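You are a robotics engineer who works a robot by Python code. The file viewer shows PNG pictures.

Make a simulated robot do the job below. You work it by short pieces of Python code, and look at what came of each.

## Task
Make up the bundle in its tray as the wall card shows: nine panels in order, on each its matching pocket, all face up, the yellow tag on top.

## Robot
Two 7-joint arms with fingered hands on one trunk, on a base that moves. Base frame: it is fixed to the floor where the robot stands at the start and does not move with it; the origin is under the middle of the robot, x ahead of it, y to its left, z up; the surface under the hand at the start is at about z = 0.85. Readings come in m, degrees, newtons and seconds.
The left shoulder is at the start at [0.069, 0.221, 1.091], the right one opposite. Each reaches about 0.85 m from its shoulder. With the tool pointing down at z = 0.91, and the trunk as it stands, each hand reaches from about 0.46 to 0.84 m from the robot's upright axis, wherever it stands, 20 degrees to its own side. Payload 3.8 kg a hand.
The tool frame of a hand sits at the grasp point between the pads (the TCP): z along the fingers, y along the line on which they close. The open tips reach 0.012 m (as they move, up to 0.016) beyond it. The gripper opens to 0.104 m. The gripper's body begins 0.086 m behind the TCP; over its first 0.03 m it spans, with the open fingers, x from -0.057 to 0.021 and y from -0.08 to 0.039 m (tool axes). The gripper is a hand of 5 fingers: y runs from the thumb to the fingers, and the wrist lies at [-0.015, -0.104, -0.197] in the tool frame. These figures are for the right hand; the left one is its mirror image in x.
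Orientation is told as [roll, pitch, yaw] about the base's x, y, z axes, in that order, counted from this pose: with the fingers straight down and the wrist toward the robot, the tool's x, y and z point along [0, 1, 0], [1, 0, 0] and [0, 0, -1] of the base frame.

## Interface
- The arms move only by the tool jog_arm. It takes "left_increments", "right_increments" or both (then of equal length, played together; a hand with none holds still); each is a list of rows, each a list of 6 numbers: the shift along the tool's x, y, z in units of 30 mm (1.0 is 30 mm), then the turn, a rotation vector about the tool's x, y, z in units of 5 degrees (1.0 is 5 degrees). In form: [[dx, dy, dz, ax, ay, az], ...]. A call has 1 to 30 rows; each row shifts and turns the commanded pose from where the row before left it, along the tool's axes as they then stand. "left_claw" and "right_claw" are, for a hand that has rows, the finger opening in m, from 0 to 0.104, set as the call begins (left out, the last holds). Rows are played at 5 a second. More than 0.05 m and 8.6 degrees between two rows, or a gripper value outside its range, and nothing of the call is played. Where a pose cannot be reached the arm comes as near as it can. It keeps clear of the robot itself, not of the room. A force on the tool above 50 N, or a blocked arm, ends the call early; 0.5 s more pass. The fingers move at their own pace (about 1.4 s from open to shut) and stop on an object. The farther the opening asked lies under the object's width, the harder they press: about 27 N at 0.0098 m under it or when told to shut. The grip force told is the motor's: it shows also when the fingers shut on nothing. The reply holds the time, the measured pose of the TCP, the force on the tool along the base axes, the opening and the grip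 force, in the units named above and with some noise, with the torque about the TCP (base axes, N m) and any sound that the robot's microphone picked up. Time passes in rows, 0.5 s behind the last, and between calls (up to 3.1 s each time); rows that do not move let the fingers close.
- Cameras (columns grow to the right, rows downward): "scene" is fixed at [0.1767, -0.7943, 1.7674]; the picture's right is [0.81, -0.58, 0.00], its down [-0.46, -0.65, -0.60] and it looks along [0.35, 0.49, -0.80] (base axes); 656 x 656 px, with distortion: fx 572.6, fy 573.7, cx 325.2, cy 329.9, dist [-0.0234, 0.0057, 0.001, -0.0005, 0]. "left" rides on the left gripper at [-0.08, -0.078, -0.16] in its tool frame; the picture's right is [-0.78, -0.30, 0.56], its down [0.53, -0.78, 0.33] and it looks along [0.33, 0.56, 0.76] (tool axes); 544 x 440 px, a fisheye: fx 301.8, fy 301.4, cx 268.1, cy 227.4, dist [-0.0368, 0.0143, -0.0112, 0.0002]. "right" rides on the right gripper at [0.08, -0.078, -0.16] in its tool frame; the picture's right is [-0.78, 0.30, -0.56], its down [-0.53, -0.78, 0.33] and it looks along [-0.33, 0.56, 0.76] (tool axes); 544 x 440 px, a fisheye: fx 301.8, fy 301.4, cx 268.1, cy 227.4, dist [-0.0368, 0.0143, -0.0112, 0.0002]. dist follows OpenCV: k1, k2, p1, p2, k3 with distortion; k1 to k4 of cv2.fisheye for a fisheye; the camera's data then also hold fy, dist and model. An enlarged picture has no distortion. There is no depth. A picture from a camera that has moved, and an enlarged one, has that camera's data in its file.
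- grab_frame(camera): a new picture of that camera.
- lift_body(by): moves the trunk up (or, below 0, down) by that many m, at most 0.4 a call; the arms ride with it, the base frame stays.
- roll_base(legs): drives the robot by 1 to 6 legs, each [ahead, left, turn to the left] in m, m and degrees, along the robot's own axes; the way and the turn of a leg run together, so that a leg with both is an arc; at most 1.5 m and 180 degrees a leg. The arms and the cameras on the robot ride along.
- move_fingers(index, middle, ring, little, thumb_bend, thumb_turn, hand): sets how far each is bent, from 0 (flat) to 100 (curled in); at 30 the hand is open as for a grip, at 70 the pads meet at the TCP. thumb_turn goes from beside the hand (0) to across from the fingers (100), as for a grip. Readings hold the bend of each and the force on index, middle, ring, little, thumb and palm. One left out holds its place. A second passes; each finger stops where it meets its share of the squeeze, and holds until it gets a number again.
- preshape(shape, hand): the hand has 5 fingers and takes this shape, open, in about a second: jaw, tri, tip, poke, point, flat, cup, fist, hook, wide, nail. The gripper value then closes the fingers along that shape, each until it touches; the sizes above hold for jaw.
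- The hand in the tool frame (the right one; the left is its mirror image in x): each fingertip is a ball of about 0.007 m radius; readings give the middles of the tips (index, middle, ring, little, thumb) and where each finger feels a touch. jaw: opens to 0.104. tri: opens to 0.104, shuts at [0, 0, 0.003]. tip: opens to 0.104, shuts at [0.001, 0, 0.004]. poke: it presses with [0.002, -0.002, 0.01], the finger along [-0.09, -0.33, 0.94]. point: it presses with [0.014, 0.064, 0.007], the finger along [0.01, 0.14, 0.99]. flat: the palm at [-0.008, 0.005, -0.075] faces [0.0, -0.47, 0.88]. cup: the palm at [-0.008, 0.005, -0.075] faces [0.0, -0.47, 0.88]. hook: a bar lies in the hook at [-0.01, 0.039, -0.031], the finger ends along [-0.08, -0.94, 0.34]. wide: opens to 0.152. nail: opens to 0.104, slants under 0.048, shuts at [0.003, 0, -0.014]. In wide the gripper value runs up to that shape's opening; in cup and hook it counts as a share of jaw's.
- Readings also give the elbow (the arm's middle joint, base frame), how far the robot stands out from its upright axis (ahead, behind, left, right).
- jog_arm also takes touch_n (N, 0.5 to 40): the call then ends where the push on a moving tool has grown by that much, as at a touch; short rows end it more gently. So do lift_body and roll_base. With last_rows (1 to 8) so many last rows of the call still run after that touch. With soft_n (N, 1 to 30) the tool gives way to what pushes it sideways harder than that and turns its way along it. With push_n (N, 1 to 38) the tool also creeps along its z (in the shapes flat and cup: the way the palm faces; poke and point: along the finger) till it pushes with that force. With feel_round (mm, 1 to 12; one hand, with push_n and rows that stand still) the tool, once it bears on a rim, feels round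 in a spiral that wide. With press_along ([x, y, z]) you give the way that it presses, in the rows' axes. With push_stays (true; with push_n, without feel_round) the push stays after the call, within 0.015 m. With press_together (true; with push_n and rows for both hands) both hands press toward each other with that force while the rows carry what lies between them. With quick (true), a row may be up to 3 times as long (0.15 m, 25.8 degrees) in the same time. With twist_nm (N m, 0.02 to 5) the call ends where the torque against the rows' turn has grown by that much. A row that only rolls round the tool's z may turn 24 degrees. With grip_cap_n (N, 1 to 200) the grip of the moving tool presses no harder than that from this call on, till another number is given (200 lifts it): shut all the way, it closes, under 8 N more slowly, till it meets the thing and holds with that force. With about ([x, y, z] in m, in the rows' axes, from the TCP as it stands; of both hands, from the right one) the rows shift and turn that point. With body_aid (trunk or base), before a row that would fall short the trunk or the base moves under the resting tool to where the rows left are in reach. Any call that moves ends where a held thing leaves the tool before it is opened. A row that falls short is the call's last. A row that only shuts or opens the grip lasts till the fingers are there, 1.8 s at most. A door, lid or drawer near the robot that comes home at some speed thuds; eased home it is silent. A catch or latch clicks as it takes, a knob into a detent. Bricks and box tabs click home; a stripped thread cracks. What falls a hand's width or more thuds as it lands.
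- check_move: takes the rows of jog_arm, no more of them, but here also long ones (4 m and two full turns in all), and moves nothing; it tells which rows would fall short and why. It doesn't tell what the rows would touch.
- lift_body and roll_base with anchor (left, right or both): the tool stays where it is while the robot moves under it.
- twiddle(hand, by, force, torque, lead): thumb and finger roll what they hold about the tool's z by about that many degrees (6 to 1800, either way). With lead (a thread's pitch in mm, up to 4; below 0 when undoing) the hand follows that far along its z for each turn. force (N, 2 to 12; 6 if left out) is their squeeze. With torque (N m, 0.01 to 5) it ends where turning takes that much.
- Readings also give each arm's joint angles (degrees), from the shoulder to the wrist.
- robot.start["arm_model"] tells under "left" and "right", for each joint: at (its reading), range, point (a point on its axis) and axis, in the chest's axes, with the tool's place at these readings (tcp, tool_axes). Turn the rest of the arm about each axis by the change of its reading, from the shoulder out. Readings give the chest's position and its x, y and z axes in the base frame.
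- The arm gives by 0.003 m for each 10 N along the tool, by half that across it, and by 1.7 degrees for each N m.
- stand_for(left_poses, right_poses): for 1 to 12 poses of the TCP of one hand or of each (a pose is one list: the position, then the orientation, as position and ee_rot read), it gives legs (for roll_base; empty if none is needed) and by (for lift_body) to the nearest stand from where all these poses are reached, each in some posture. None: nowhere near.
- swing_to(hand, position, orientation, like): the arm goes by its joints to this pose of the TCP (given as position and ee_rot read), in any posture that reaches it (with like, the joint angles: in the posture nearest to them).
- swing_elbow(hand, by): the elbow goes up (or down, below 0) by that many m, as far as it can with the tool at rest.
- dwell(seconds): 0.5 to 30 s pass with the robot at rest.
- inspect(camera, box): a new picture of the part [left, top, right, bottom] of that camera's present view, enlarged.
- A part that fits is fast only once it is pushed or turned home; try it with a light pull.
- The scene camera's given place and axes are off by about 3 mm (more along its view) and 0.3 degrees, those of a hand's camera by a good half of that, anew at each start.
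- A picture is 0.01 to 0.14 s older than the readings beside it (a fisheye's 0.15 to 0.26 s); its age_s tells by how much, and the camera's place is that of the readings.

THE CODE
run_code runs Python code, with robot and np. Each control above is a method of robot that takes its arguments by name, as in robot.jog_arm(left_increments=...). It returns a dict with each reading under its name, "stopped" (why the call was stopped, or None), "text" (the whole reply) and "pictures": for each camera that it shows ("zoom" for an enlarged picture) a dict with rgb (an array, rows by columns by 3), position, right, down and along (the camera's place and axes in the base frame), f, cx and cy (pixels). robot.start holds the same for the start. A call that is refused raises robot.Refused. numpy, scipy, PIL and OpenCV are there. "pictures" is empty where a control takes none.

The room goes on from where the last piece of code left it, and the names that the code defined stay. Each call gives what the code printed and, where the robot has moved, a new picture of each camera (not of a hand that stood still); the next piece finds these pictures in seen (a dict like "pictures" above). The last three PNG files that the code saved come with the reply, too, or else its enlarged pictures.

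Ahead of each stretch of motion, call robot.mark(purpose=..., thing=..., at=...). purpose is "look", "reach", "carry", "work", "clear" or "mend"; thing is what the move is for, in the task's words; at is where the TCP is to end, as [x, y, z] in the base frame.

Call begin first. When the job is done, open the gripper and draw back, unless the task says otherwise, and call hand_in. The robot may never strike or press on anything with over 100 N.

Request:
begin()

```text
The code runs in /workdir/runs/start0.
t: 0.0
left_position: [0.4872, -0.0932, 1.1404]
left_ee_rot: [0.0, 0.0, 0.0]
left_contact_force: [-0.9, -0.7, 0.3]
left_wrist_torque: [0.0, -0.01, 0.01]
left_gripper_width: 0.1038
left_grasp_force: 0.0
left_shape: jaw
left_bend: [30.0, 30.0, 30.0, 30.0, 30.0, 97.0]
left_finger forces: [0.0, 0.0, 0.0, 0.0, 0.0, 0.0]
left_fingertips: [[-0.0052, 0.057, 0.0031], [0.0102, 0.0587, 0.0037], [0.0273, 0.0605, 0.0001], [0.0429, 0.0567, -0.0188], [0.0003, -0.059, 0.0029]]
left_joint angles: [112.4, -0.1, -58.1, 84.1, 57.1, -115.2, 69.0]
left_elbow: [0.356, 0.1945, 1.1613]
right_position: [0.376, -0.4119, 1.094]
right_ee_rot: [0.0, 0.0, -0.1]
right_contact_force: [0.0, -1.1, 0.1]
right_wrist_torque: [-0.01, -0.02, -0.02]
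right_gripper_width: 0.1035
right_grasp_force: 0.0
right_shape: jaw
right_bend: [30.0, 30.0, 30.0, 30.0, 30.0, 97.0]
right_finger forces: [0.0, 0.0, 0.0, 0.0, 0.0, 0.0]
right_fingertips: [[0.0059, 0.0578, 0.0026], [-0.011, 0.0594, 0.0043], [-0.0284, 0.0593, 0.0002], [-0.0429, 0.0569, -0.0189], [0.0004, -0.0595, 0.0021]]
right_joint angles: [65.2, 126.8, -29.2, 122.7, 117.1, -65.2, 11.9]
right_elbow: [-0.0476, -0.4665, 1.2106]
trunk travel left (down, up): [-0.175, 0.281]
robot x, y, heading: [-0.0006, 0.0014, 0.0]
stands out: [0.564, 0.316, 0.3, 0.535]
chest position: [0.03, 0.0005, 1.0991]
chest axes: [[0.9785, 0.0, -0.2061], [0.0, 1.0, 0.0001], [0.2061, -0.0001, 0.9785]]
at 0 s; pictures: scene, right, left
```

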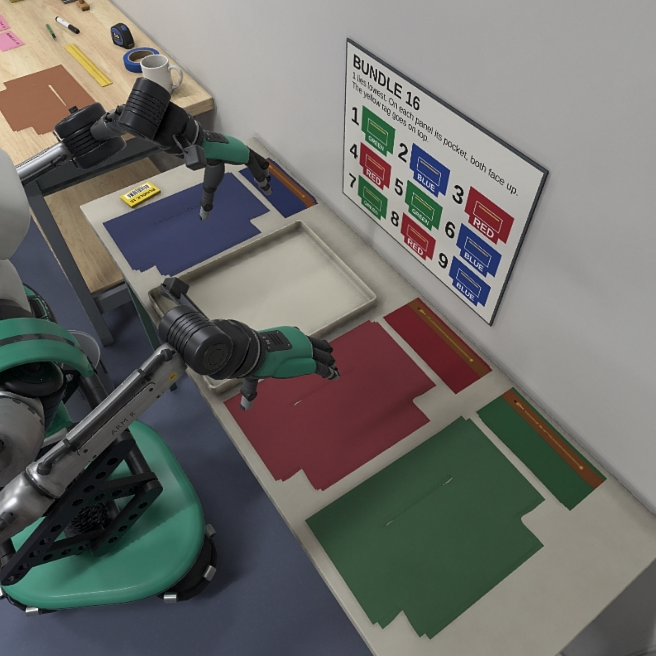

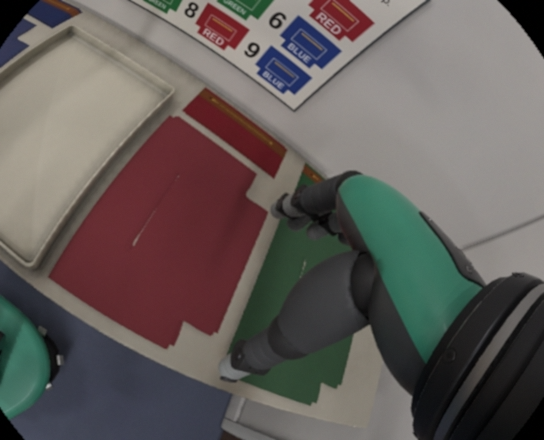

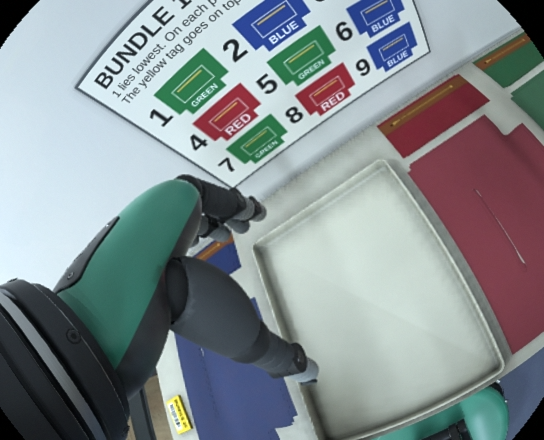

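```python
from PIL import Image
import cv2
print(robot.start.keys())
for k,v in robot.start['pictures'].items():
    print(k, {a:(b if a!='rgb' else b.shape) for a,b in v.items()})
print(robot.start['arm_model'])
def zoom(cam, box, name):
    r = robot.inspect(camera=cam, box=box)
    p = r['pictures']['zoom']
    Image.fromarray(p['rgb']).save(name)
    return p
z1=zoom('scene',[330,30,560,330],'z1.png')
z2=zoom('scene',[80,120,330,370],'z2.png')
z3=zoom('scene',[200,280,520,600],'z3.png')
print({a:(b if a!='rgb' else b.shape) for a,b in z1.items()})
```

```text
dict_keys(['stopped', 'text', 't', 'left_position', 'left_ee_rot', 'left_contact_force', 'left_wrist_torque', 'left_gripper_width', 'left_grasp_force', 'left_shape', 'left_bend', 'left_finger forces', 'left_fingertips', 'left_joint angles', 'left_elbow', 'right_position', 'right_ee_rot', 'right_contact_force', 'right_wrist_torque', 'right_gripper_width', 'right_grasp_force', 'right_shape', 'right_bend', 'right_finger forces', 'right_fingertips', 'right_joint angles', 'right_elbow', 'trunk travel left (down, up)', 'robot x, y, heading', 'stands out', 'chest position', 'chest axes', 'pictures', 'arm_model'])
scene {'position': array([ 0.1767, -0.7943,  1.7674]), 'right': array([ 0.8138, -0.5812,  0.    ]), 'down': array([-0.4629, -0.6481, -0.6047]), 'along': array([ 0.3515,  0.4921, -0.7964]), 'f': 572.6, 'cx': 325.2, 'cy': 329.9, 'fy': 573.7, 'dist': array([-0.0234,  0.0057,  0.001 , -0.0005,  0.    ]), 'model': 'radial', 'age_s': 0.102, 'rgb': (656, 656, 3)}
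right {'position': array([ 0.2962, -0.3307,  1.2526]), 'right': array([ 0.2965, -0.7759,  0.5568]), 'down': array([-0.7771, -0.535 , -0.3316]), 'along': array([ 0.5552, -0.3343, -0.7615]), 'f': 301.8, 'cx': 268.1, 'cy': 227.4, 'fy': 301.4, 'dist': array([-0.0368,  0.0143, -0.0112,  0.0002]), 'model': 'fisheye', 'age_s': 0.19, 'rgb': (440, 544, 3)}
left {'position': array([ 0.4106, -0.1729,  1.3016]), 'right': array([-0.2962, -0.7769, -0.5556]), 'down': array([-0.7777,  0.5339, -0.3318]), 'along': array([ 0.5544,  0.3337, -0.7624]), 'f': 301.8, 'cx': 268.1, 'cy': 227.4, 'fy': 301.4, 'dist': array([-0.0368,  0.0143, -0.0112,  0.0002]), 'model': 'fisheye', 'age_s': 0.199, 'rgb': (440, 544, 3)}
{'left': {'at': [112.41, -0.1, -58.15, 84.11, 57.09, -115.17, 69.02], 'range': [[-66.0, 170.0], [-23.0, 147.0], [-147.0, 147.0], [2.0, 144.0], [-164.0, 164.0], [-115.0, 115.0], [-172.0, 172.0]], 'point': [[0.0397, 0.1522, 0.0002], [0.0397, 0.2212, 0.0002], [0.1207, 0.2211, 0.0336], [0.3036, 0.1956, 0.126], [0.3202, 0.1094, 0.1907], [0.2964, -0.079, 0.3076], [0.3378, -0.079, 0.2714]], 'axis': [[0.0, -1.0, 0.0001], [-0.3815, 0.0001, 0.9244], [-0.9244, 0.0018, -0.3815], [0.3231, -0.5279, -0.7855], [0.1069, 0.845, -0.5239], [-0.6139, -0.3584, -0.7033], [-0.7533, -0.0002, 0.6577]], 'slides': [False, False, False, False, False, False, False], 'tcp': [0.4392, -0.094, 0.1361], 'tool_axes': [[-0.0005, 1.0, -0.0002], [0.9786, 0.0005, 0.2058], [0.2058, -0.0001, -0.9786]]}, 'right': {'at': [65.19, 126.78, -29.18, 122.74, 117.1, -65.17, 11.93], 'range': [[-66.0, 170.0], [-23.0, 147.0], [-147.0, 147.0], [2.0, 144.0], [-164.0, 164.0], [-115.0, 115.0], [-172.0, 172.0]], 'point': [[0.0397, -0.1519, 0.0002], [0.0397, -0.221, 0.0002], [-0.0079, -0.2911, 0.0223], [-0.0977, -0.4635, 0.0922], [-0.0052, -0.4684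, 0.1498], [0.1955, -0.4265, 0.2374], [0.237, -0.4265, 0.2013]], 'axis': [[0.0, -1.0, 0.0001], [-0.4194, -0.0001, -0.9078], [-0.5436, -0.8009, 0.2513], [-0.4303, 0.5229, 0.7358], [0.9002, 0.1877, 0.393], [0.136, -0.9784, 0.1558], [0.7536, 0.0001, -0.6574]], 'slides': [False, False, False, False, False, False, False], 'tcp': [0.3384, -0.4115, 0.066], 'tool_axes': [[-0.0002, 1.0, 0.0], [0.9785, 0.0002, 0.2062], [0.2062, 0.0, -0.9785]]}}
{'position': array([ 0.1767, -0.7943,  1.7674]), 'right': array([ 0.8138, -0.5812,  0.    ]), 'down': array([-0.4629, -0.6481, -0.6047]), 'along': array([ 0.3515,  0.4921, -0.7964]), 'f': 1239.8, 'cx': 65.6, 'cy': 655.7, 'age_s': 0.102, 'rgb': (656, 656, 3)}
at 0 s; pictures: z1.png, z2.png, z3.png
```

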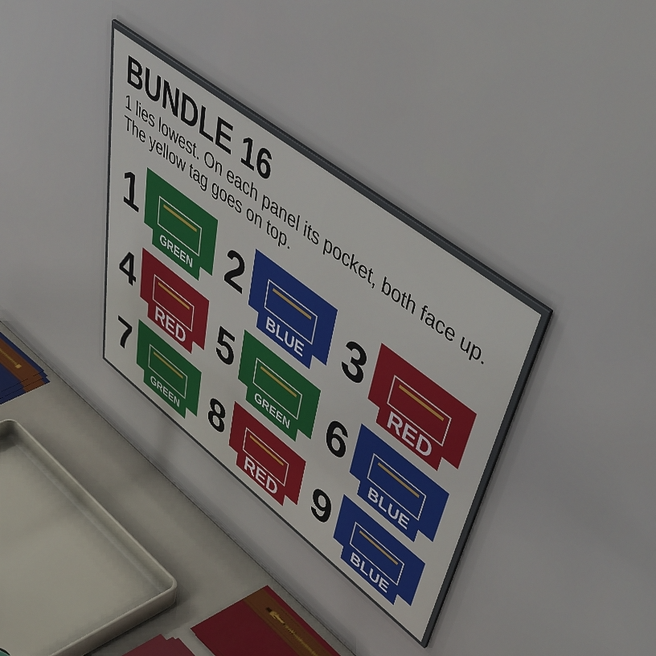

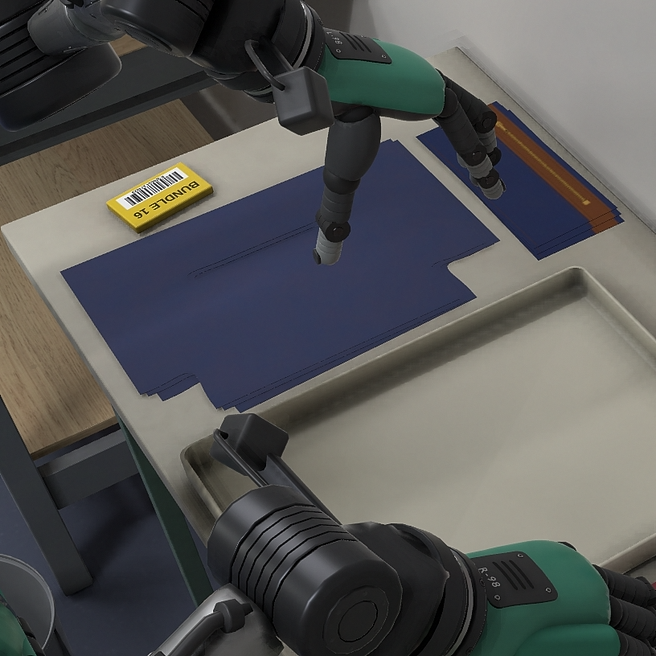

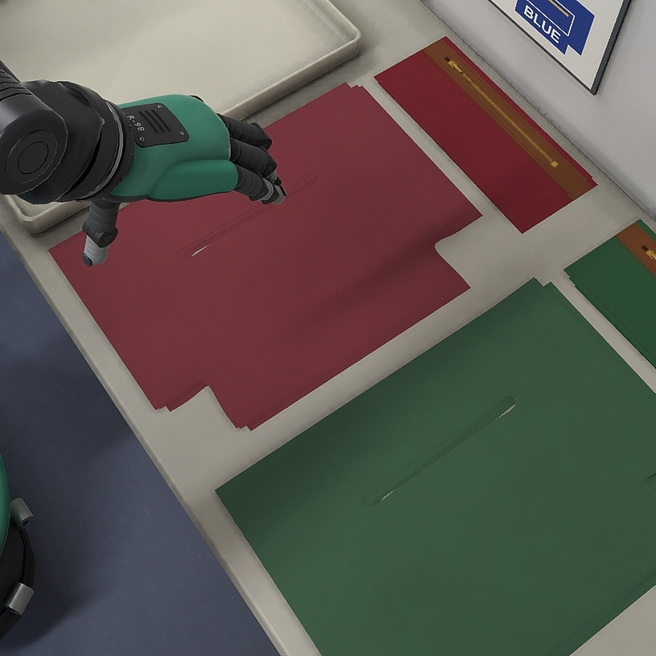

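```python
def proj(p, P):
    P=np.asarray(P,float); d=P-p['position']
    x=d@p['right']; y=d@p['down']; z=d@p['along']
    m=p.get('model')
    fy=p.get('fy',p['f'])
    if m=='fisheye':
        r=np.hypot(x,y); th=np.arctan2(r,z); k=p['dist']
        thd=th*(1+k[0]*th**2+k[1]*th**4+k[2]*th**6+k[3]*th**8)
        s=thd/np.maximum(r,1e-9)
        u=x*s; v=y*s
        bad=th>1.35
        u=np.where(bad,1e3,u)
    else:
        zz=np.where(z>1e-4,z,1e-4)
        u=x/zz; v=y/zz
        if m=='radial':
            k1,k2,p1,p2,k3=p['dist']; r2=u*u+v*v
            f=1+k1*r2+k2*r2**2+k3*r2**3
            u,v=u*f+2*p1*u*v+p2*(r2+2*u*u), v*f+p1*(r2+2*v*v)+2*p2*u*v
    return np.stack([p['cx']+p['f']*u, p['cy']+fy*v],-1)
def ray(p,uv):
    u=(uv[0]-p['cx'])/p['f']; v=(uv[1]-p['cy'])/p.get('fy',p['f'])
    m=p.get('model')
    if m=='fisheye':
        thd=np.hypot(u,v); k=p['dist']; th=thd
        for i in range(20):
            th=thd/(1+k[0]*th**2+k[1]*th**4+k[2]*th**6+k[3]*th**8)
        s=np.sin(th)/max(thd,1e-9); d=np.array([u*s,v*s,np.cos(th)])
    elif m=='radial':
        q=cv2.undistortPoints(np.array([[[u,v]]],float),np.eye(3),np.array(p['dist']))[0,0]
        d=np.array([q[0],q[1],1])
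    else: d=np.array([u,v,1])
    D=d[0]*p['right']+d[1]*p['down']+d[2]*p['along']
    return D/np.linalg.norm(D)
def hit(p,uv,z=0.85):
    D=ray(p,uv); t=(z-p['position'][2])/D[2]
    return p['position']+t*D
def ortho(ps,x0,x1,y0,y1,z=0.85,res=0.001,grid=0.05,gain=1.0):
    # picture: up = +x, left = +y
    if isinstance(ps,dict): ps=[ps]
    xs=np.arange(x1,x0,-res); ys=np.arange(y1,y0,-res)
    X,Y=np.meshgrid(xs,ys,indexing='ij')
    P=np.stack([X,Y,np.full_like(X,z)],-1)
    out=np.zeros(X.shape+(3,),np.uint8)
    for p in ps:
        uv=proj(p,P).astype(np.float32)
        h,w=p['rgb'].shape[:2]
        ok=(uv[...,0]>=1)&(uv[...,0]<w-2)&(uv[...,1]>=1)&(uv[...,1]<h-2)
        im=cv2.remap(np.ascontiguousarray(p['rgb']),uv[...,0],uv[...,1],cv2.INTER_CUBIC)
        out[ok]=im[ok]
    out=np.clip(out.astype(float)*gain,0,255).astype(np.uint8)
    if grid:
        for gx in np.arange(np.ceil(x0/grid)*grid,x1,grid):
            r=int(round((x1-gx)/res))
            cv2.line(out,(0,r),(8,r),(255,255,0),1); cv2.putText(out,'%.2f'%gx,(10,r+4),cv2.FONT_HERSHEY_SIMPLEX,0.35,(255,255,0),1)
            for gy in np.arange(np.ceil(y0/grid)*grid,y1,grid):
                c=int(round((y1-gy)/res)); cv2.drawMarker(out,(c,r),(255,255,0),cv2.MARKER_CROSS,4,1)
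        for gy in np.arange(np.ceil(y0/grid)*grid,y1,grid):
            c=int(round((y1-gy)/res)); cv2.putText(out,'%.2f'%gy,(c-14,10),cv2.FONT_HERSHEY_SIMPLEX,0.35,(255,255,0),1)
    return out
SC=robot.start['pictures']['scene']
def scene_tiles(x0,x1,y0,y1,z=0.85,size=160):
    C=proj(SC,np.array([[x0,y0,z],[x0,y1,z],[x1,y0,z],[x1,y1,z]]))
    lo=np.clip(np.floor(C.min(0))-3,0,656).astype(int); hi=np.clip(np.ceil(C.max(0))+3,0,656).astype(int)
    ps=[]
    poly=cv2.convexHull(C.astype(np.float32))
    for a in range(lo[0],hi[0],size-10):
        for b in range(lo[1],hi[1],size-10):
            a2=min(a,656-size); b2=min(b,656-size)
            sq=np.array([[a2,b2],[a2+size,b2],[a2+size,b2+size],[a2,b2+size]],np.float32)
            ar,_=cv2.intersectConvexConvex(poly,sq)
            if ar>0:
                ps.append(robot.inspect(camera='scene',box=[int(a2),int(b2),int(a2+size),int(b2+size)])['pictures']['zoom'])
    return ps
def save(im,name): Image.fromarray(im).save(name)
T0=scene_tiles(0.25,0.9,-0.95,0.65)
print(len(T0))
save(ortho(T0,0.25,0.9,-0.95,0.65,res=0.00125,grid=0.1,gain=1.3),'o1.png')
save(ortho(T0,0.28,0.88,-0.2,0.6,res=0.0008,gain=1.3),'o2.png')
save(ortho(T0,0.28,0.88,-0.9,-0.1,res=0.0008,gain=1.3),'o3.png')
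```

```text
17
at 0 s; pictures: o1.png, o2.png, o3.png
```

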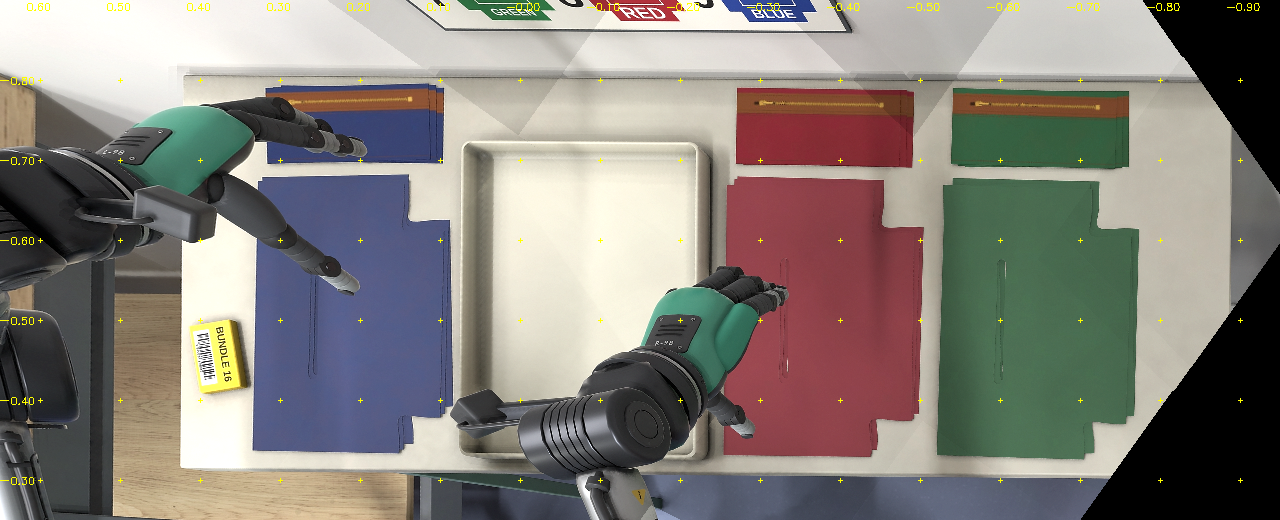

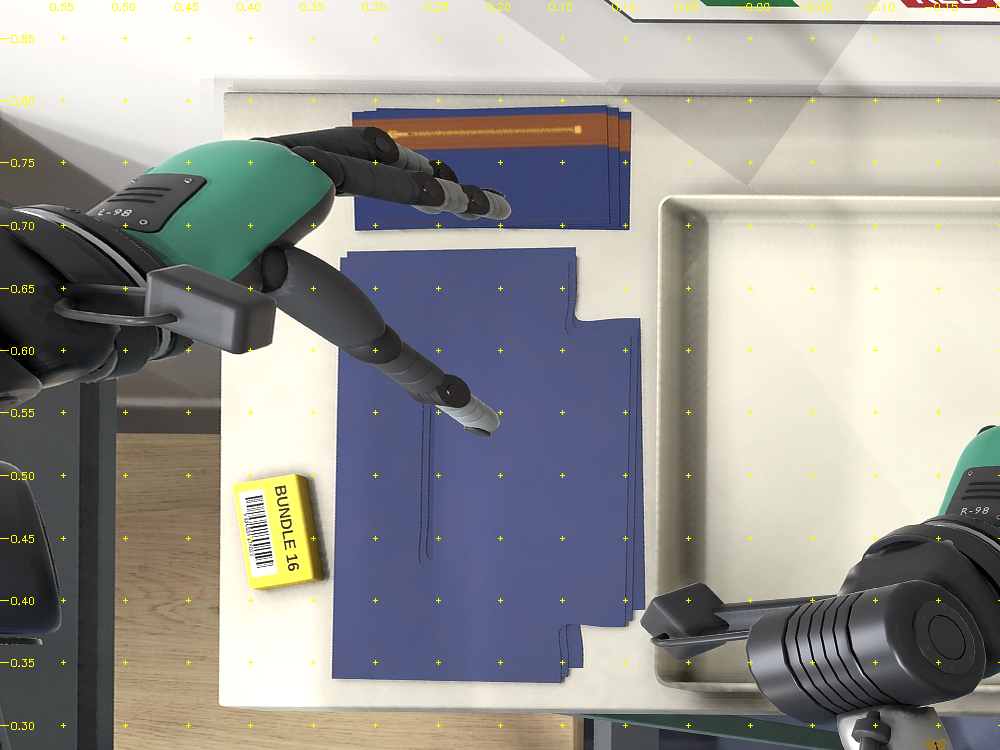

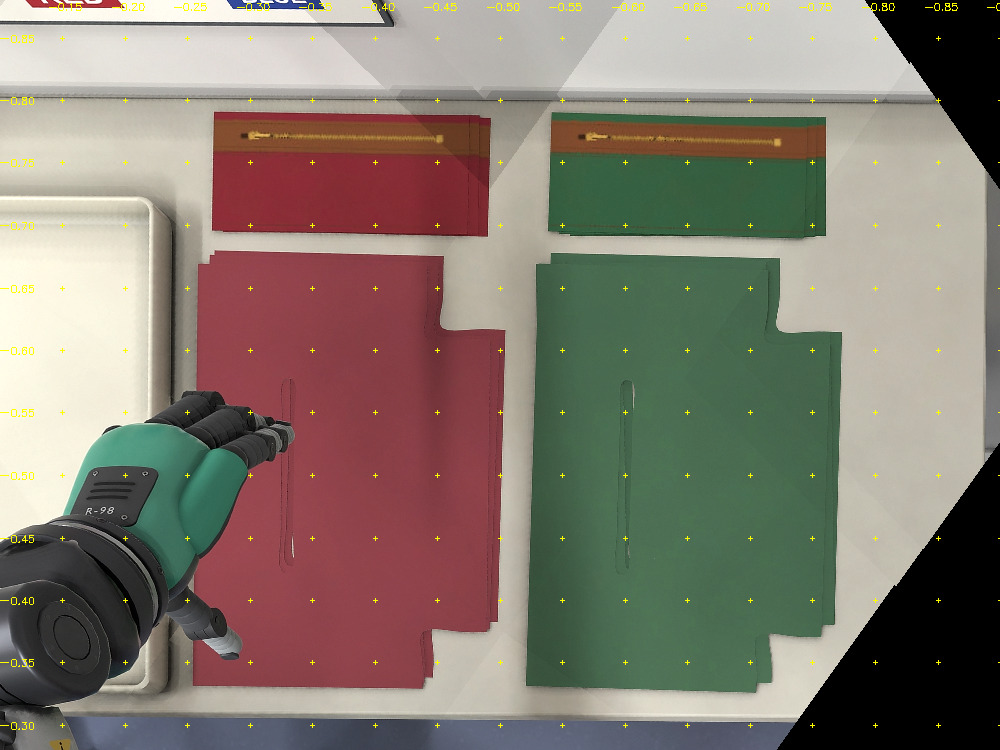

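```python
a=zoom('scene',[460,375,620,535],'z1.png')
b=zoom('scene',[340,546,450,656],'z2.png')
c=zoom('scene',[435,175,545,285],'z3.png')
```

```text
at 0 s; pictures: z1.png, z2.png, z3.png
```

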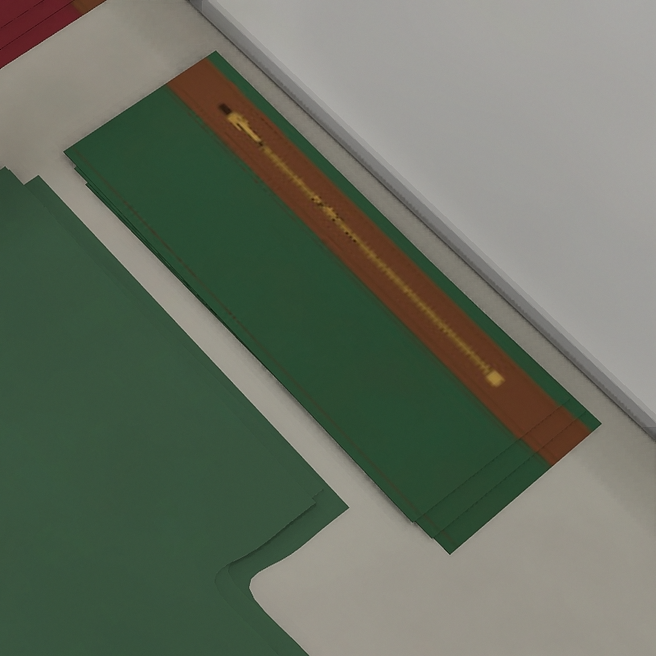

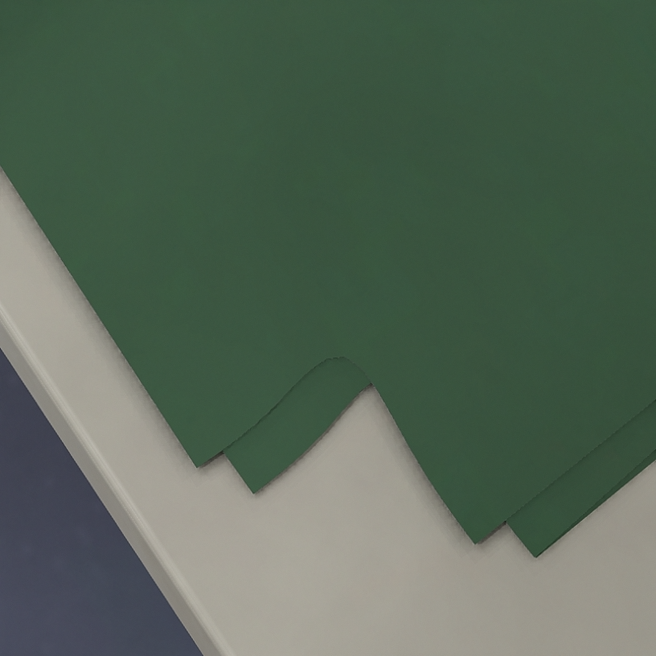

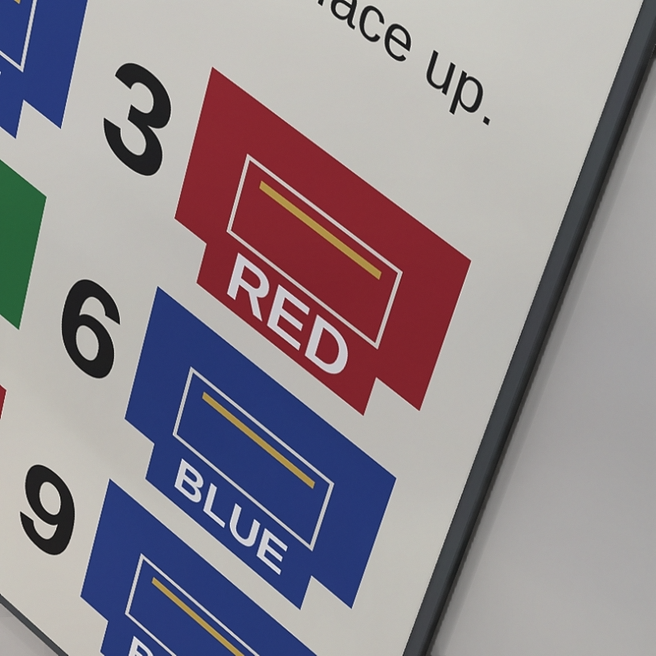

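```python
a=zoom('scene',[380,290,495,405],'z1.png')
b=zoom('scene',[225,135,335,245],'z2.png')
c=zoom('scene',[90,180,200,290],'z3.png')
```

```text
at 0 s; pictures: z1.png, z2.png, z3.png
```

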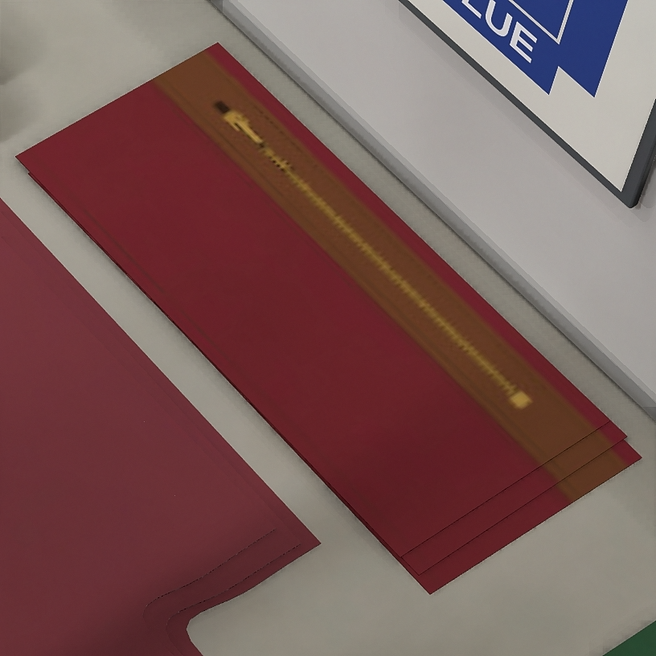

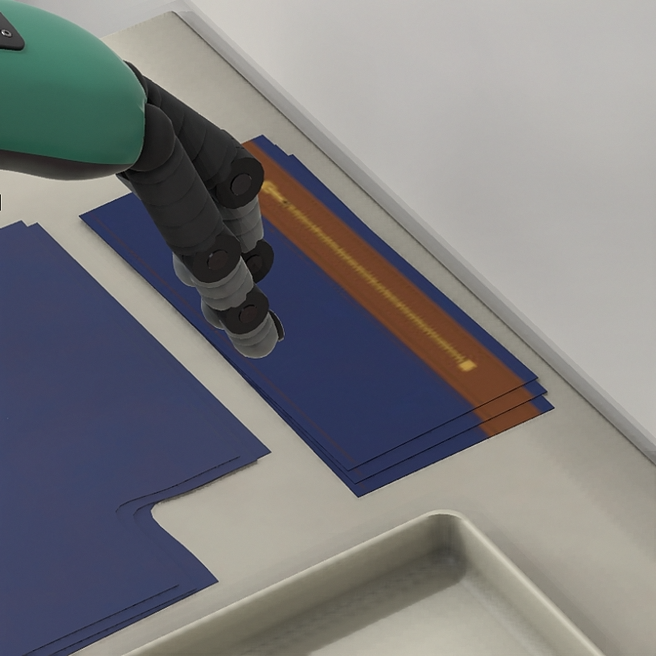

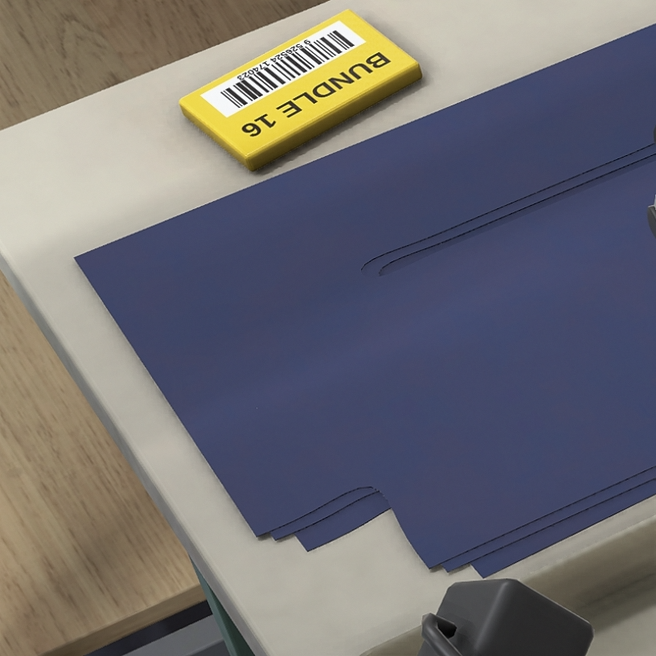

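```python
from scipy.spatial.transform import Rotation as Rot, Slerp
from scipy.optimize import least_squares
R0=np.array([[0,1,0],[1,0,0],[0,0,-1.]]).T
def Rof(rpy): return Rot.from_euler('xyz',rpy,degrees=True).as_matrix()@R0
def rpyof(R): return Rot.from_matrix(R@R0.T).as_euler('xyz',degrees=True)
AM=robot.start['arm_model']
def fk(hand,q,pts=False):
    m=AM[hand]; R=np.eye(3); t=np.zeros(3); out=[]
    for i in range(7):
        a=np.array(m['axis'][i]); a/=np.linalg.norm(a); p=np.array(m['point'][i])
        out.append(R@p+t)
        Ri=Rot.from_rotvec(a*np.radians(q[i]-m['at'][i])).as_matrix()
        t=R@(p-Ri@p)+t; R=R@Ri
    P=R@np.array(m['tcp'])+t; RR=R@np.array(m['tool_axes']).T
    return (P,RR,out) if pts else (P,RR)
def ik(hand,P,R,chest_p,chest_R,q0=None,margin=4):
    m=AM[hand]; rg=np.array(m['range']); lo=rg[:,0]+margin; hi=rg[:,1]-margin
    Pc=chest_R.T@(np.array(P)-chest_p); Rc=chest_R.T@R
    q0=np.clip(np.array(q0 if q0 is not None else m['at'],float),lo+.01,hi-.01)
    def f(q):
        p,r=fk(hand,q)
        return np.r_[(p-Pc)*1000, Rot.from_matrix(r@Rc.T).as_rotvec()*200,(q-q0)*0.003]
    s=least_squares(f,q0,bounds=(lo,hi),max_nfev=80)
    return s.x, np.linalg.norm(s.fun[:6])
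S=robot.start
CP=np.array(S['chest position']); CR=np.array(S['chest axes']).T
for h in ['left','right']:
    p,r=fk(h,S[h+'_joint angles']); print(CR@p+CP, rpyof(CR@r))
PL=S['pictures']['left']; PR=S['pictures']['right']
for z in (0.875,):
    save(np.hstack([ortho(p,0.28,0.78,-0.28,0.12,z=z,res=0.001,gain=g) for p,g in ((T0,1.0),(PL,1.0),(PR,1.3))]),'o1.png')
save(np.hstack([ortho(p,0.28,0.85,-0.55,-0.15,z=0.85,res=0.001,gain=g) for p,g in ((T0,1.0),(PL,1.0),(PR,1.3))]),'o2.png')
save(ortho(SC,-0.5,0.7,-1.1,0.9,z=0,res=0.002,grid=0.1,gain=1.5),'o3.png')
```

```text
[ 0.48773933 -0.09340759  1.14189338] [-0.01616347  0.05258737  0.02364934]
[ 0.37461515 -0.41138872  1.0939753 ] [-0.0077208   0.00884805 -0.02457043]
at 0 s; pictures: o1.png, o2.png, o3.png
```

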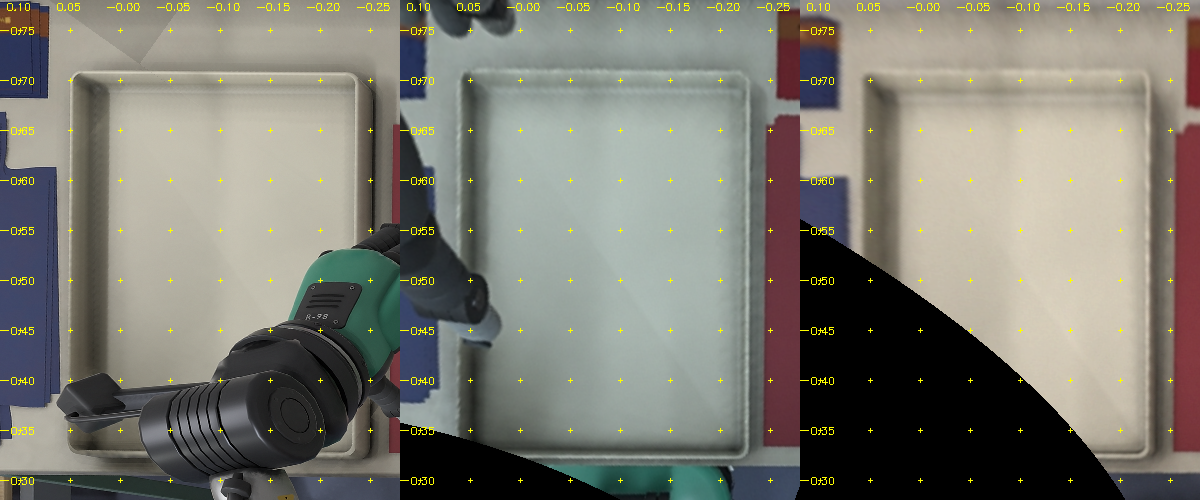

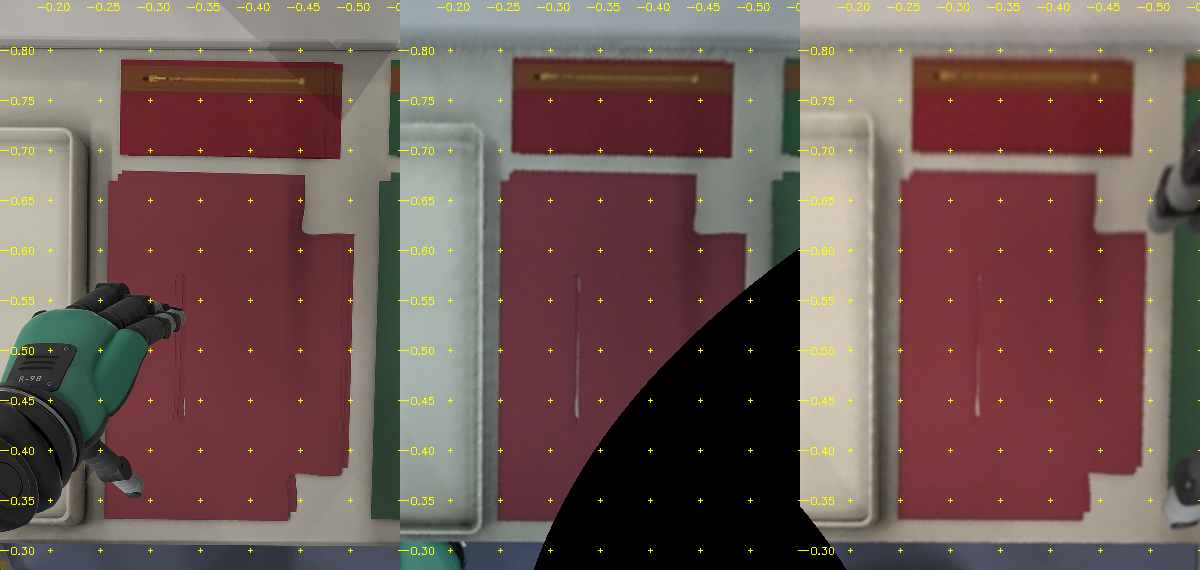

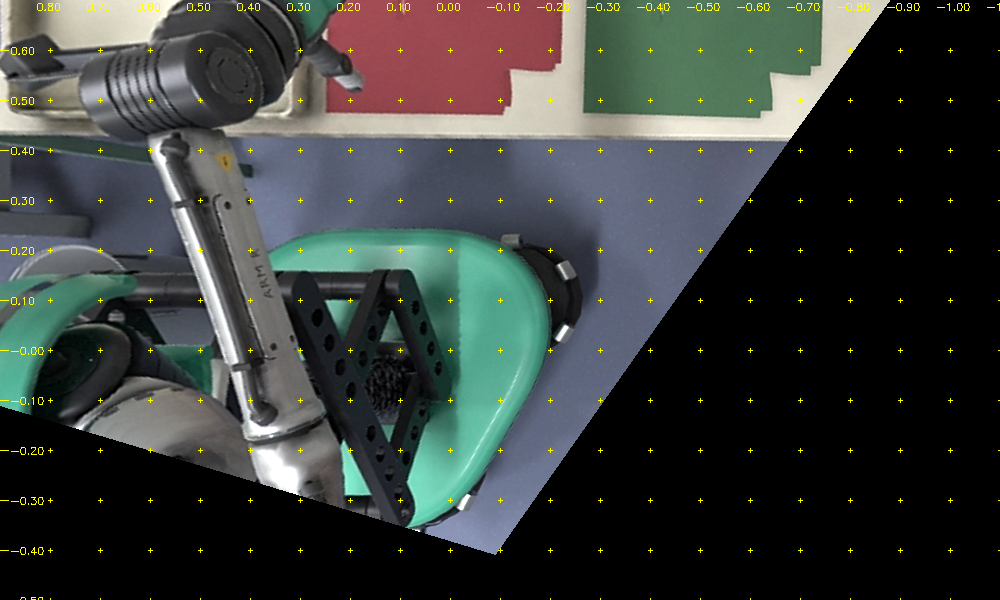

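```python
def Rhand(yaw,tilt=0):
    # yaw about z, then tilt about base y so that fingers lean forward (+x)
    return Rot.from_euler('y',-tilt,degrees=True).as_matrix()@Rof([0,0,yaw])
def test(hand,poses,base=(0,0),dz=0,q0=None,show=True):
    cp=CP+np.array([base[0],base[1],dz]); q=q0
    if q is None: q=[60,50,-40,90,60,-60,20]
    res=[]
    for P,R in poses:
        q,e=ik(hand,P,R,cp,CR,q); res.append(e)
        if show:
            el=CR@fk(hand,q,True)[2][3]+cp
            print(hand,np.round(P,2),np.round(q),round(e,1),np.round(el,2))
    return res
for yaw in (20,35):
  for dz in (0,0.1):
    print('yaw',yaw,'dz',dz)
    ps=[([0.66,-0.07,0.86],Rhand(yaw)),([0.62,-0.07,0.97],Rhand(yaw,5)),([0.5,-0.07,1.1],Rhand(yaw,15)),([0.38,-0.07,1.21],Rhand(yaw,30))]
    test('right',ps,dz=dz)
r=robot.stand_for(left_poses=[[0.65,-0.54,0.86,0,0,-35],[0.38,-0.54,1.2,0,-20,-35]],right_poses=[[0.65,-0.68,0.86,0,0,35],[0.38,-0.68,1.2,0,-20,35]])
print(r['text'])
r=robot.stand_for(left_poses=[[0.65,-0.54,0.86,0,0,-35],[0.38,-0.54,1.2,0,-20,-35],[0.66,0.0,0.86,0,0,-35]],right_poses=[[0.65,-0.68,0.86,0,0,35],[0.38,-0.68,1.2,0,-20,35],[0.66,-0.14,0.86,0,0,35]])
print(r['text'])
r=robot.stand_for(left_poses=[[0.65,-0.27,0.86,0,0,-35],[0.38,-0.27,1.2,0,-20,-35],[0.66,0.0,0.86,0,0,-35],[0.38,0.0,1.2,0,-20,-35]],right_poses=[[0.65,-0.41,0.86,0,0,35],[0.38,-0.41,1.2,0,-20,35],[0.66,-0.14,0.86,0,0,35],[0.38,-0.14,1.2,0,-20,35]])
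print(r['text'])
```

```text
yaw 20 dz 0
right [ 0.66 -0.07  0.86] [ 79.  28. -62.  81.  51. -69.  27.] 0.0 [ 0.32 -0.33  1.  ]
right [ 0.62 -0.07  0.97] [ 85.  33. -58.  97.  52. -80.  33.] 0.0 [ 0.32 -0.36  1.03]
right [ 0.5  -0.07  1.1 ] [ 94.  39. -49. 122.  58. -97.  46.] 0.0 [ 0.31 -0.39  1.08]
right [ 0.38 -0.07  1.21] [ 114.   37.  -42.  135.   68. -111.   58.] 0.0 [ 0.3  -0.38  1.16]
yaw 20 dz 0.1
right [ 0.66 -0.07  0.86] [ 66.  24. -57.  76.  40. -62.  23.] 0.0 [ 0.3  -0.31  1.04]
right [ 0.62 -0.07  0.97] [ 68.  31. -53.  98.  40. -74.  31.] 0.0 [ 0.3  -0.35  1.06]
right [ 0.5  -0.07  1.1 ] [ 72.  39. -45. 130.  41. -94.  44.] 0.0 [ 0.29 -0.39  1.09]
right [ 0.38 -0.07  1.21] [ 166.   49. -104.  140.   84.  -72.   73.] 33.9 [ 0.17 -0.42  1.38]
yaw 35 dz 0
right [ 0.66 -0.07  0.86] [ 78.  28. -60.  77.  61. -66.   7.] 0.0 [ 0.32 -0.33  1.  ]
right [ 0.62 -0.07  0.97] [ 84.  34. -56.  93.  62. -76.  15.] 0.0 [ 0.32 -0.36  1.03]
right [ 0.5  -0.07  1.1 ] [ 93.  41. -47. 120.  66. -90.  30.] 0.0 [ 0.3  -0.4   1.08]
right [ 0.38 -0.07  1.21] [ 110.   40.  -37.  134.   74. -104.   42.] 0.0 [ 0.3  -0.39  1.15]
yaw 35 dz 0.1
right [ 0.66 -0.07  0.86] [ 67.  24. -56.  72.  53. -58.   2.] 0.0 [ 0.3  -0.32  1.05]
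right [ 0.62 -0.07  0.97] [ 69.  33. -52.  95.  51. -69.  12.] 0.0 [ 0.3  -0.36  1.07]
right [ 0.5  -0.07  1.1 ] [ 72.  43. -44. 128.  52. -85.  29.] 0.0 [ 0.28 -0.4   1.1 ]
right [ 0.38 -0.07  1.21] [ 166.   56. -107.  140.   88.  -62.   52.] 30.4 [ 0.16 -0.45  1.36]
legs: [[0.075, -0.375, 0.0]]
by: -0.1
legs: [[0.15, -0.225, 0.0], [0.0, 0.0, -15.0]]
by: 0.0
legs: [[0.075, -0.075, 0.0], [0.0, 0.0, -15.0]]
by: -0.1
at 0 s; pictures: scene
```

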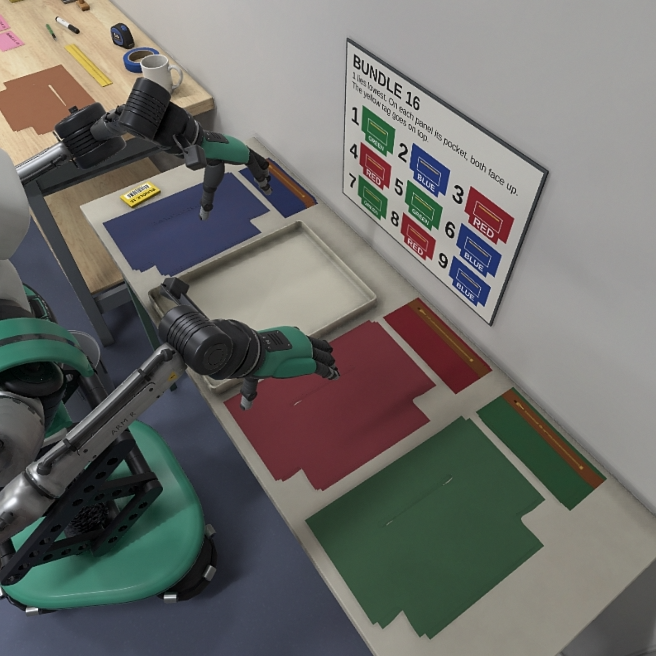

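```python
for off in (0.1,0.15,-0.15):
    print('off',off)
    y=-0.068+off
    ps=[([0.66,y,0.86],Rhand(30)),([0.5,y,1.1],Rhand(30,20)),([0.38,y,1.2],Rhand(30,35)),([0.37,y,1.2],Rhand(30,50))]
    test('right',ps)
print('pocket, right, stand -0.21')
for yaw in (0,-30,-45,-90):
    print(yaw)
    test('right',[([0.735,-0.63,0.86],Rhand(yaw)),([0.74,-0.71,0.86],Rhand(yaw)),([0.735,-0.36,0.86],Rhand(yaw)),([0.52,-0.06,0.87],Rhand(yaw+90))],base=(0,-0.21))
```

```text
off 0.1
right [0.66 0.03 0.86] [ 84.  14. -67.  70.  54. -65.  22.] 0.0 [ 0.35 -0.27  1.01]
right [0.5  0.03 1.1 ] [ 94.  21. -53. 116.  47. -97.  42.] 0.0 [ 0.35 -0.31  1.07]
right [0.38 0.03 1.2 ] [ 114.   19.  -51.  130.   54. -111.   55.] 0.0 [ 0.34 -0.29  1.17]
right [0.37 0.03 1.2 ] [ 116.   21.  -58.  140.   41. -110.   57.] 0.0 [ 0.34 -0.3   1.18]
off 0.15
right [0.66 0.08 0.86] [ 85.   5. -67.  62.  51. -65.  23.] 0.0 [ 0.35 -0.22  1.01]
right [0.5  0.08 1.1 ] [ 98.  14. -58. 110.  45. -96.  45.] 0.0 [ 0.36 -0.27  1.09]
right [0.38 0.08 1.2 ] [ 116.   10.  -55.  123.   49. -111.   57.] 0.0 [ 0.35 -0.25  1.18]
right [0.37 0.08 1.2 ] [ 120.   11.  -63.  132.   37. -111.   60.] 0.0 [ 0.34 -0.25  1.19]
off -0.15
right [ 0.66 -0.22  0.86] [ 69.  41. -45.  80.  65. -69.  -5.] 0.0 [ 0.28 -0.4   0.98]
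right [ 0.5  -0.22  1.1 ] [ 73.  67. -25. 126.  75. -79.  16.] 0.0 [ 0.19 -0.48  1.05]
right [ 0.38 -0.22  1.2 ] [166.  91. -94. 140.  96. -72.  22.] 2.8 [ 0.08 -0.51  1.11]
right [ 0.37 -0.22  1.2 ] [166.  95. -93. 140.  96. -66.  14.] 41.7 [ 0.07 -0.51  1.09]
pocket, right, stand -0.21
0
right [ 0.74 -0.63  0.86] [ 82.  37. -44.  41.  58. -61.  -6.] 0.0 [ 0.31 -0.59  1.03]
right [ 0.74 -0.71  0.86] [ 92.  30. -28.  11.  50. -55. -29.] 11.8 [ 0.33 -0.57  1.07]
right [ 0.74 -0.36  0.86] [ 78.  20. -50.  61.  37. -71.  29.] 0.0 [ 0.34 -0.51  1.  ]
right [ 0.52 -0.06  0.87] [ 77.   2. -58.  72.  75. -76. -32.] 0.0 [ 0.34 -0.42  0.98]
-30
right [ 0.74 -0.63  0.86] [ 82.  36. -49.  48.  37. -68.  36.] 0.0 [ 0.31 -0.58  1.02]
right [ 0.74 -0.71  0.86] [ 92.  29. -46.  15.  41. -56.  16.] 0.0 [ 0.34 -0.55  1.07]
right [ 0.74 -0.36  0.86] [ 86.  15. -64.  54.  31. -81.  64.] 0.0 [ 0.35 -0.48  1.02]
right [ 0.52 -0.06  0.87] [ 79.   8. -67.  86.  59. -70.   9.] 0.0 [ 0.34 -0.45  0.99]
-45
right [ 0.74 -0.63  0.86] [ 84.  32. -52.  43.  30. -73.  52.] 0.0 [ 0.32 -0.57  1.03]
right [ 0.74 -0.71  0.86] [ 94.  24. -46.  11.  29. -58.  34.] 2.4 [ 0.34 -0.53  1.07]
right [ 0.74 -0.36  0.86] [ 88.   7. -62.  44.  25. -87.  75.] 0.0 [ 0.36 -0.44  1.03]
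right [ 0.52 -0.06  0.87] [ 79.   8. -69.  90.  49. -74.  29.] 0.0 [ 0.34 -0.44  0.99]
-90
right [ 0.74 -0.63  0.86] [ 95.  13. -56.  11.  20. -82.  88.] 24.4 [ 0.36 -0.47  1.07]
right [ 0.74 -0.71  0.86] [ 94.  20. -52.  11.  17. -75.  83.] 39.1 [ 0.35 -0.51  1.07]
right [ 0.74 -0.36  0.86] [ 97.  -9. -74.  11.  37. -93. 108.] 34.8 [ 0.35 -0.35  1.08]
right [ 0.52 -0.06  0.87] [ 93.  -1. -85.  85.  44. -90.  83.] 0.0 [ 0.36 -0.4   1.05]
at 0 s; pictures: none, as the robot has not moved
```

```python
def tips_world(s,h):
    R=Rof(s[h+'_ee_rot']); return np.array(s[h+'_position'])+np.array(s[h+'_fingertips'])@R.T
ims=[]
for h in ('left','right'):
    W=tips_world(S,h); uv=proj(SC,W)
    for i in (4,0):
        c=uv[i]; b=[int(c[0]-30),int(c[1]-30),int(c[0]+30),int(c[1]+30)]
        p=robot.inspect(camera='scene',box=b)['pictures']['zoom']
        im=p['rgb'].copy()
        for w,q in zip(W,proj(p,W)):
            rad=0.007*p['f']/((w-p['position'])@p['along'])
            cv2.circle(im,(int(q[0]),int(q[1])),int(rad),(255,0,0),1)
        print(h,i,p['f'],rad)
        ims.append(cv2.resize(im,(500,500)))
save(np.vstack([np.hstack(ims[:2]),np.hstack(ims[2:])]),'o1.png')
```

```text
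left 4 6219.7 46.5539662037617
left 0 6228.2 46.61758803644366
right 4 6245.4 56.37113860289667
right 0 6254.0 56.448762420744195
at 0 s; pictures: o1.png
```

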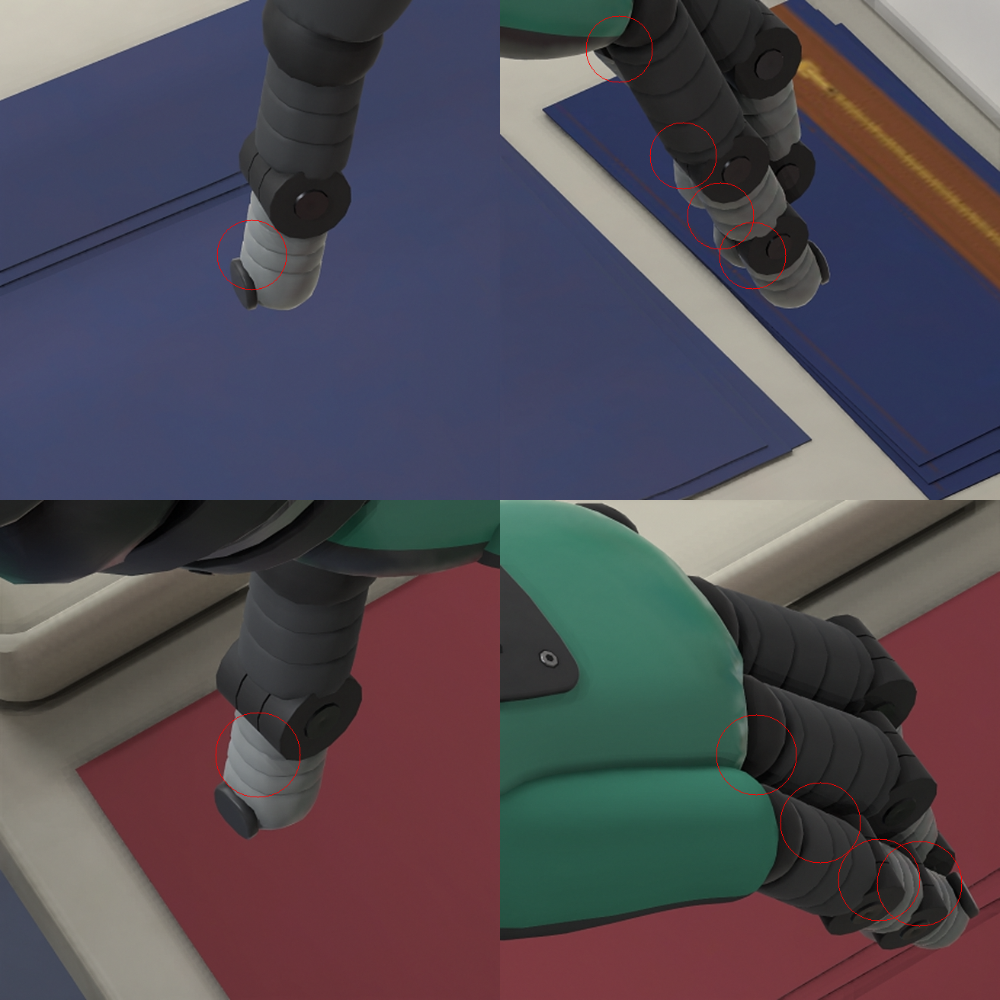

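```python
def fixsc(p):
    q=dict(p); q['cx']=p['cx']+0.0047*p['f']; q['cy']=p['cy']+0.0056*p['f']; return q
def tiles(x0,x1,y0,y1,z=0.85,size=160): return [fixsc(p) for p in scene_tiles(x0,x1,y0,y1,z,size)]
T0f=[fixsc(p) for p in T0]
def sharpen(im,k=2.5,s=3):
    f=im.astype(np.float32); b=cv2.GaussianBlur(f,(0,0),s); return np.clip(f+k*(f-b),0,255).astype(np.uint8)
Tg=tiles(0.55,0.81,-0.79,-0.49,size=120)
save(ortho(Tg,0.55,0.81,-0.79,-0.49,z=0.853,res=0.0003,grid=0.02,gain=1.6),'o1.png')
save(np.hstack([ortho(p,0.28,0.85,-0.55,0.12,z=0.85,res=0.001,gain=g) for p,g in ((T0f,1.0),(PL,1.0))]),'o2.png')
```

```text
at 0 s; pictures: o1.png, o2.png
```

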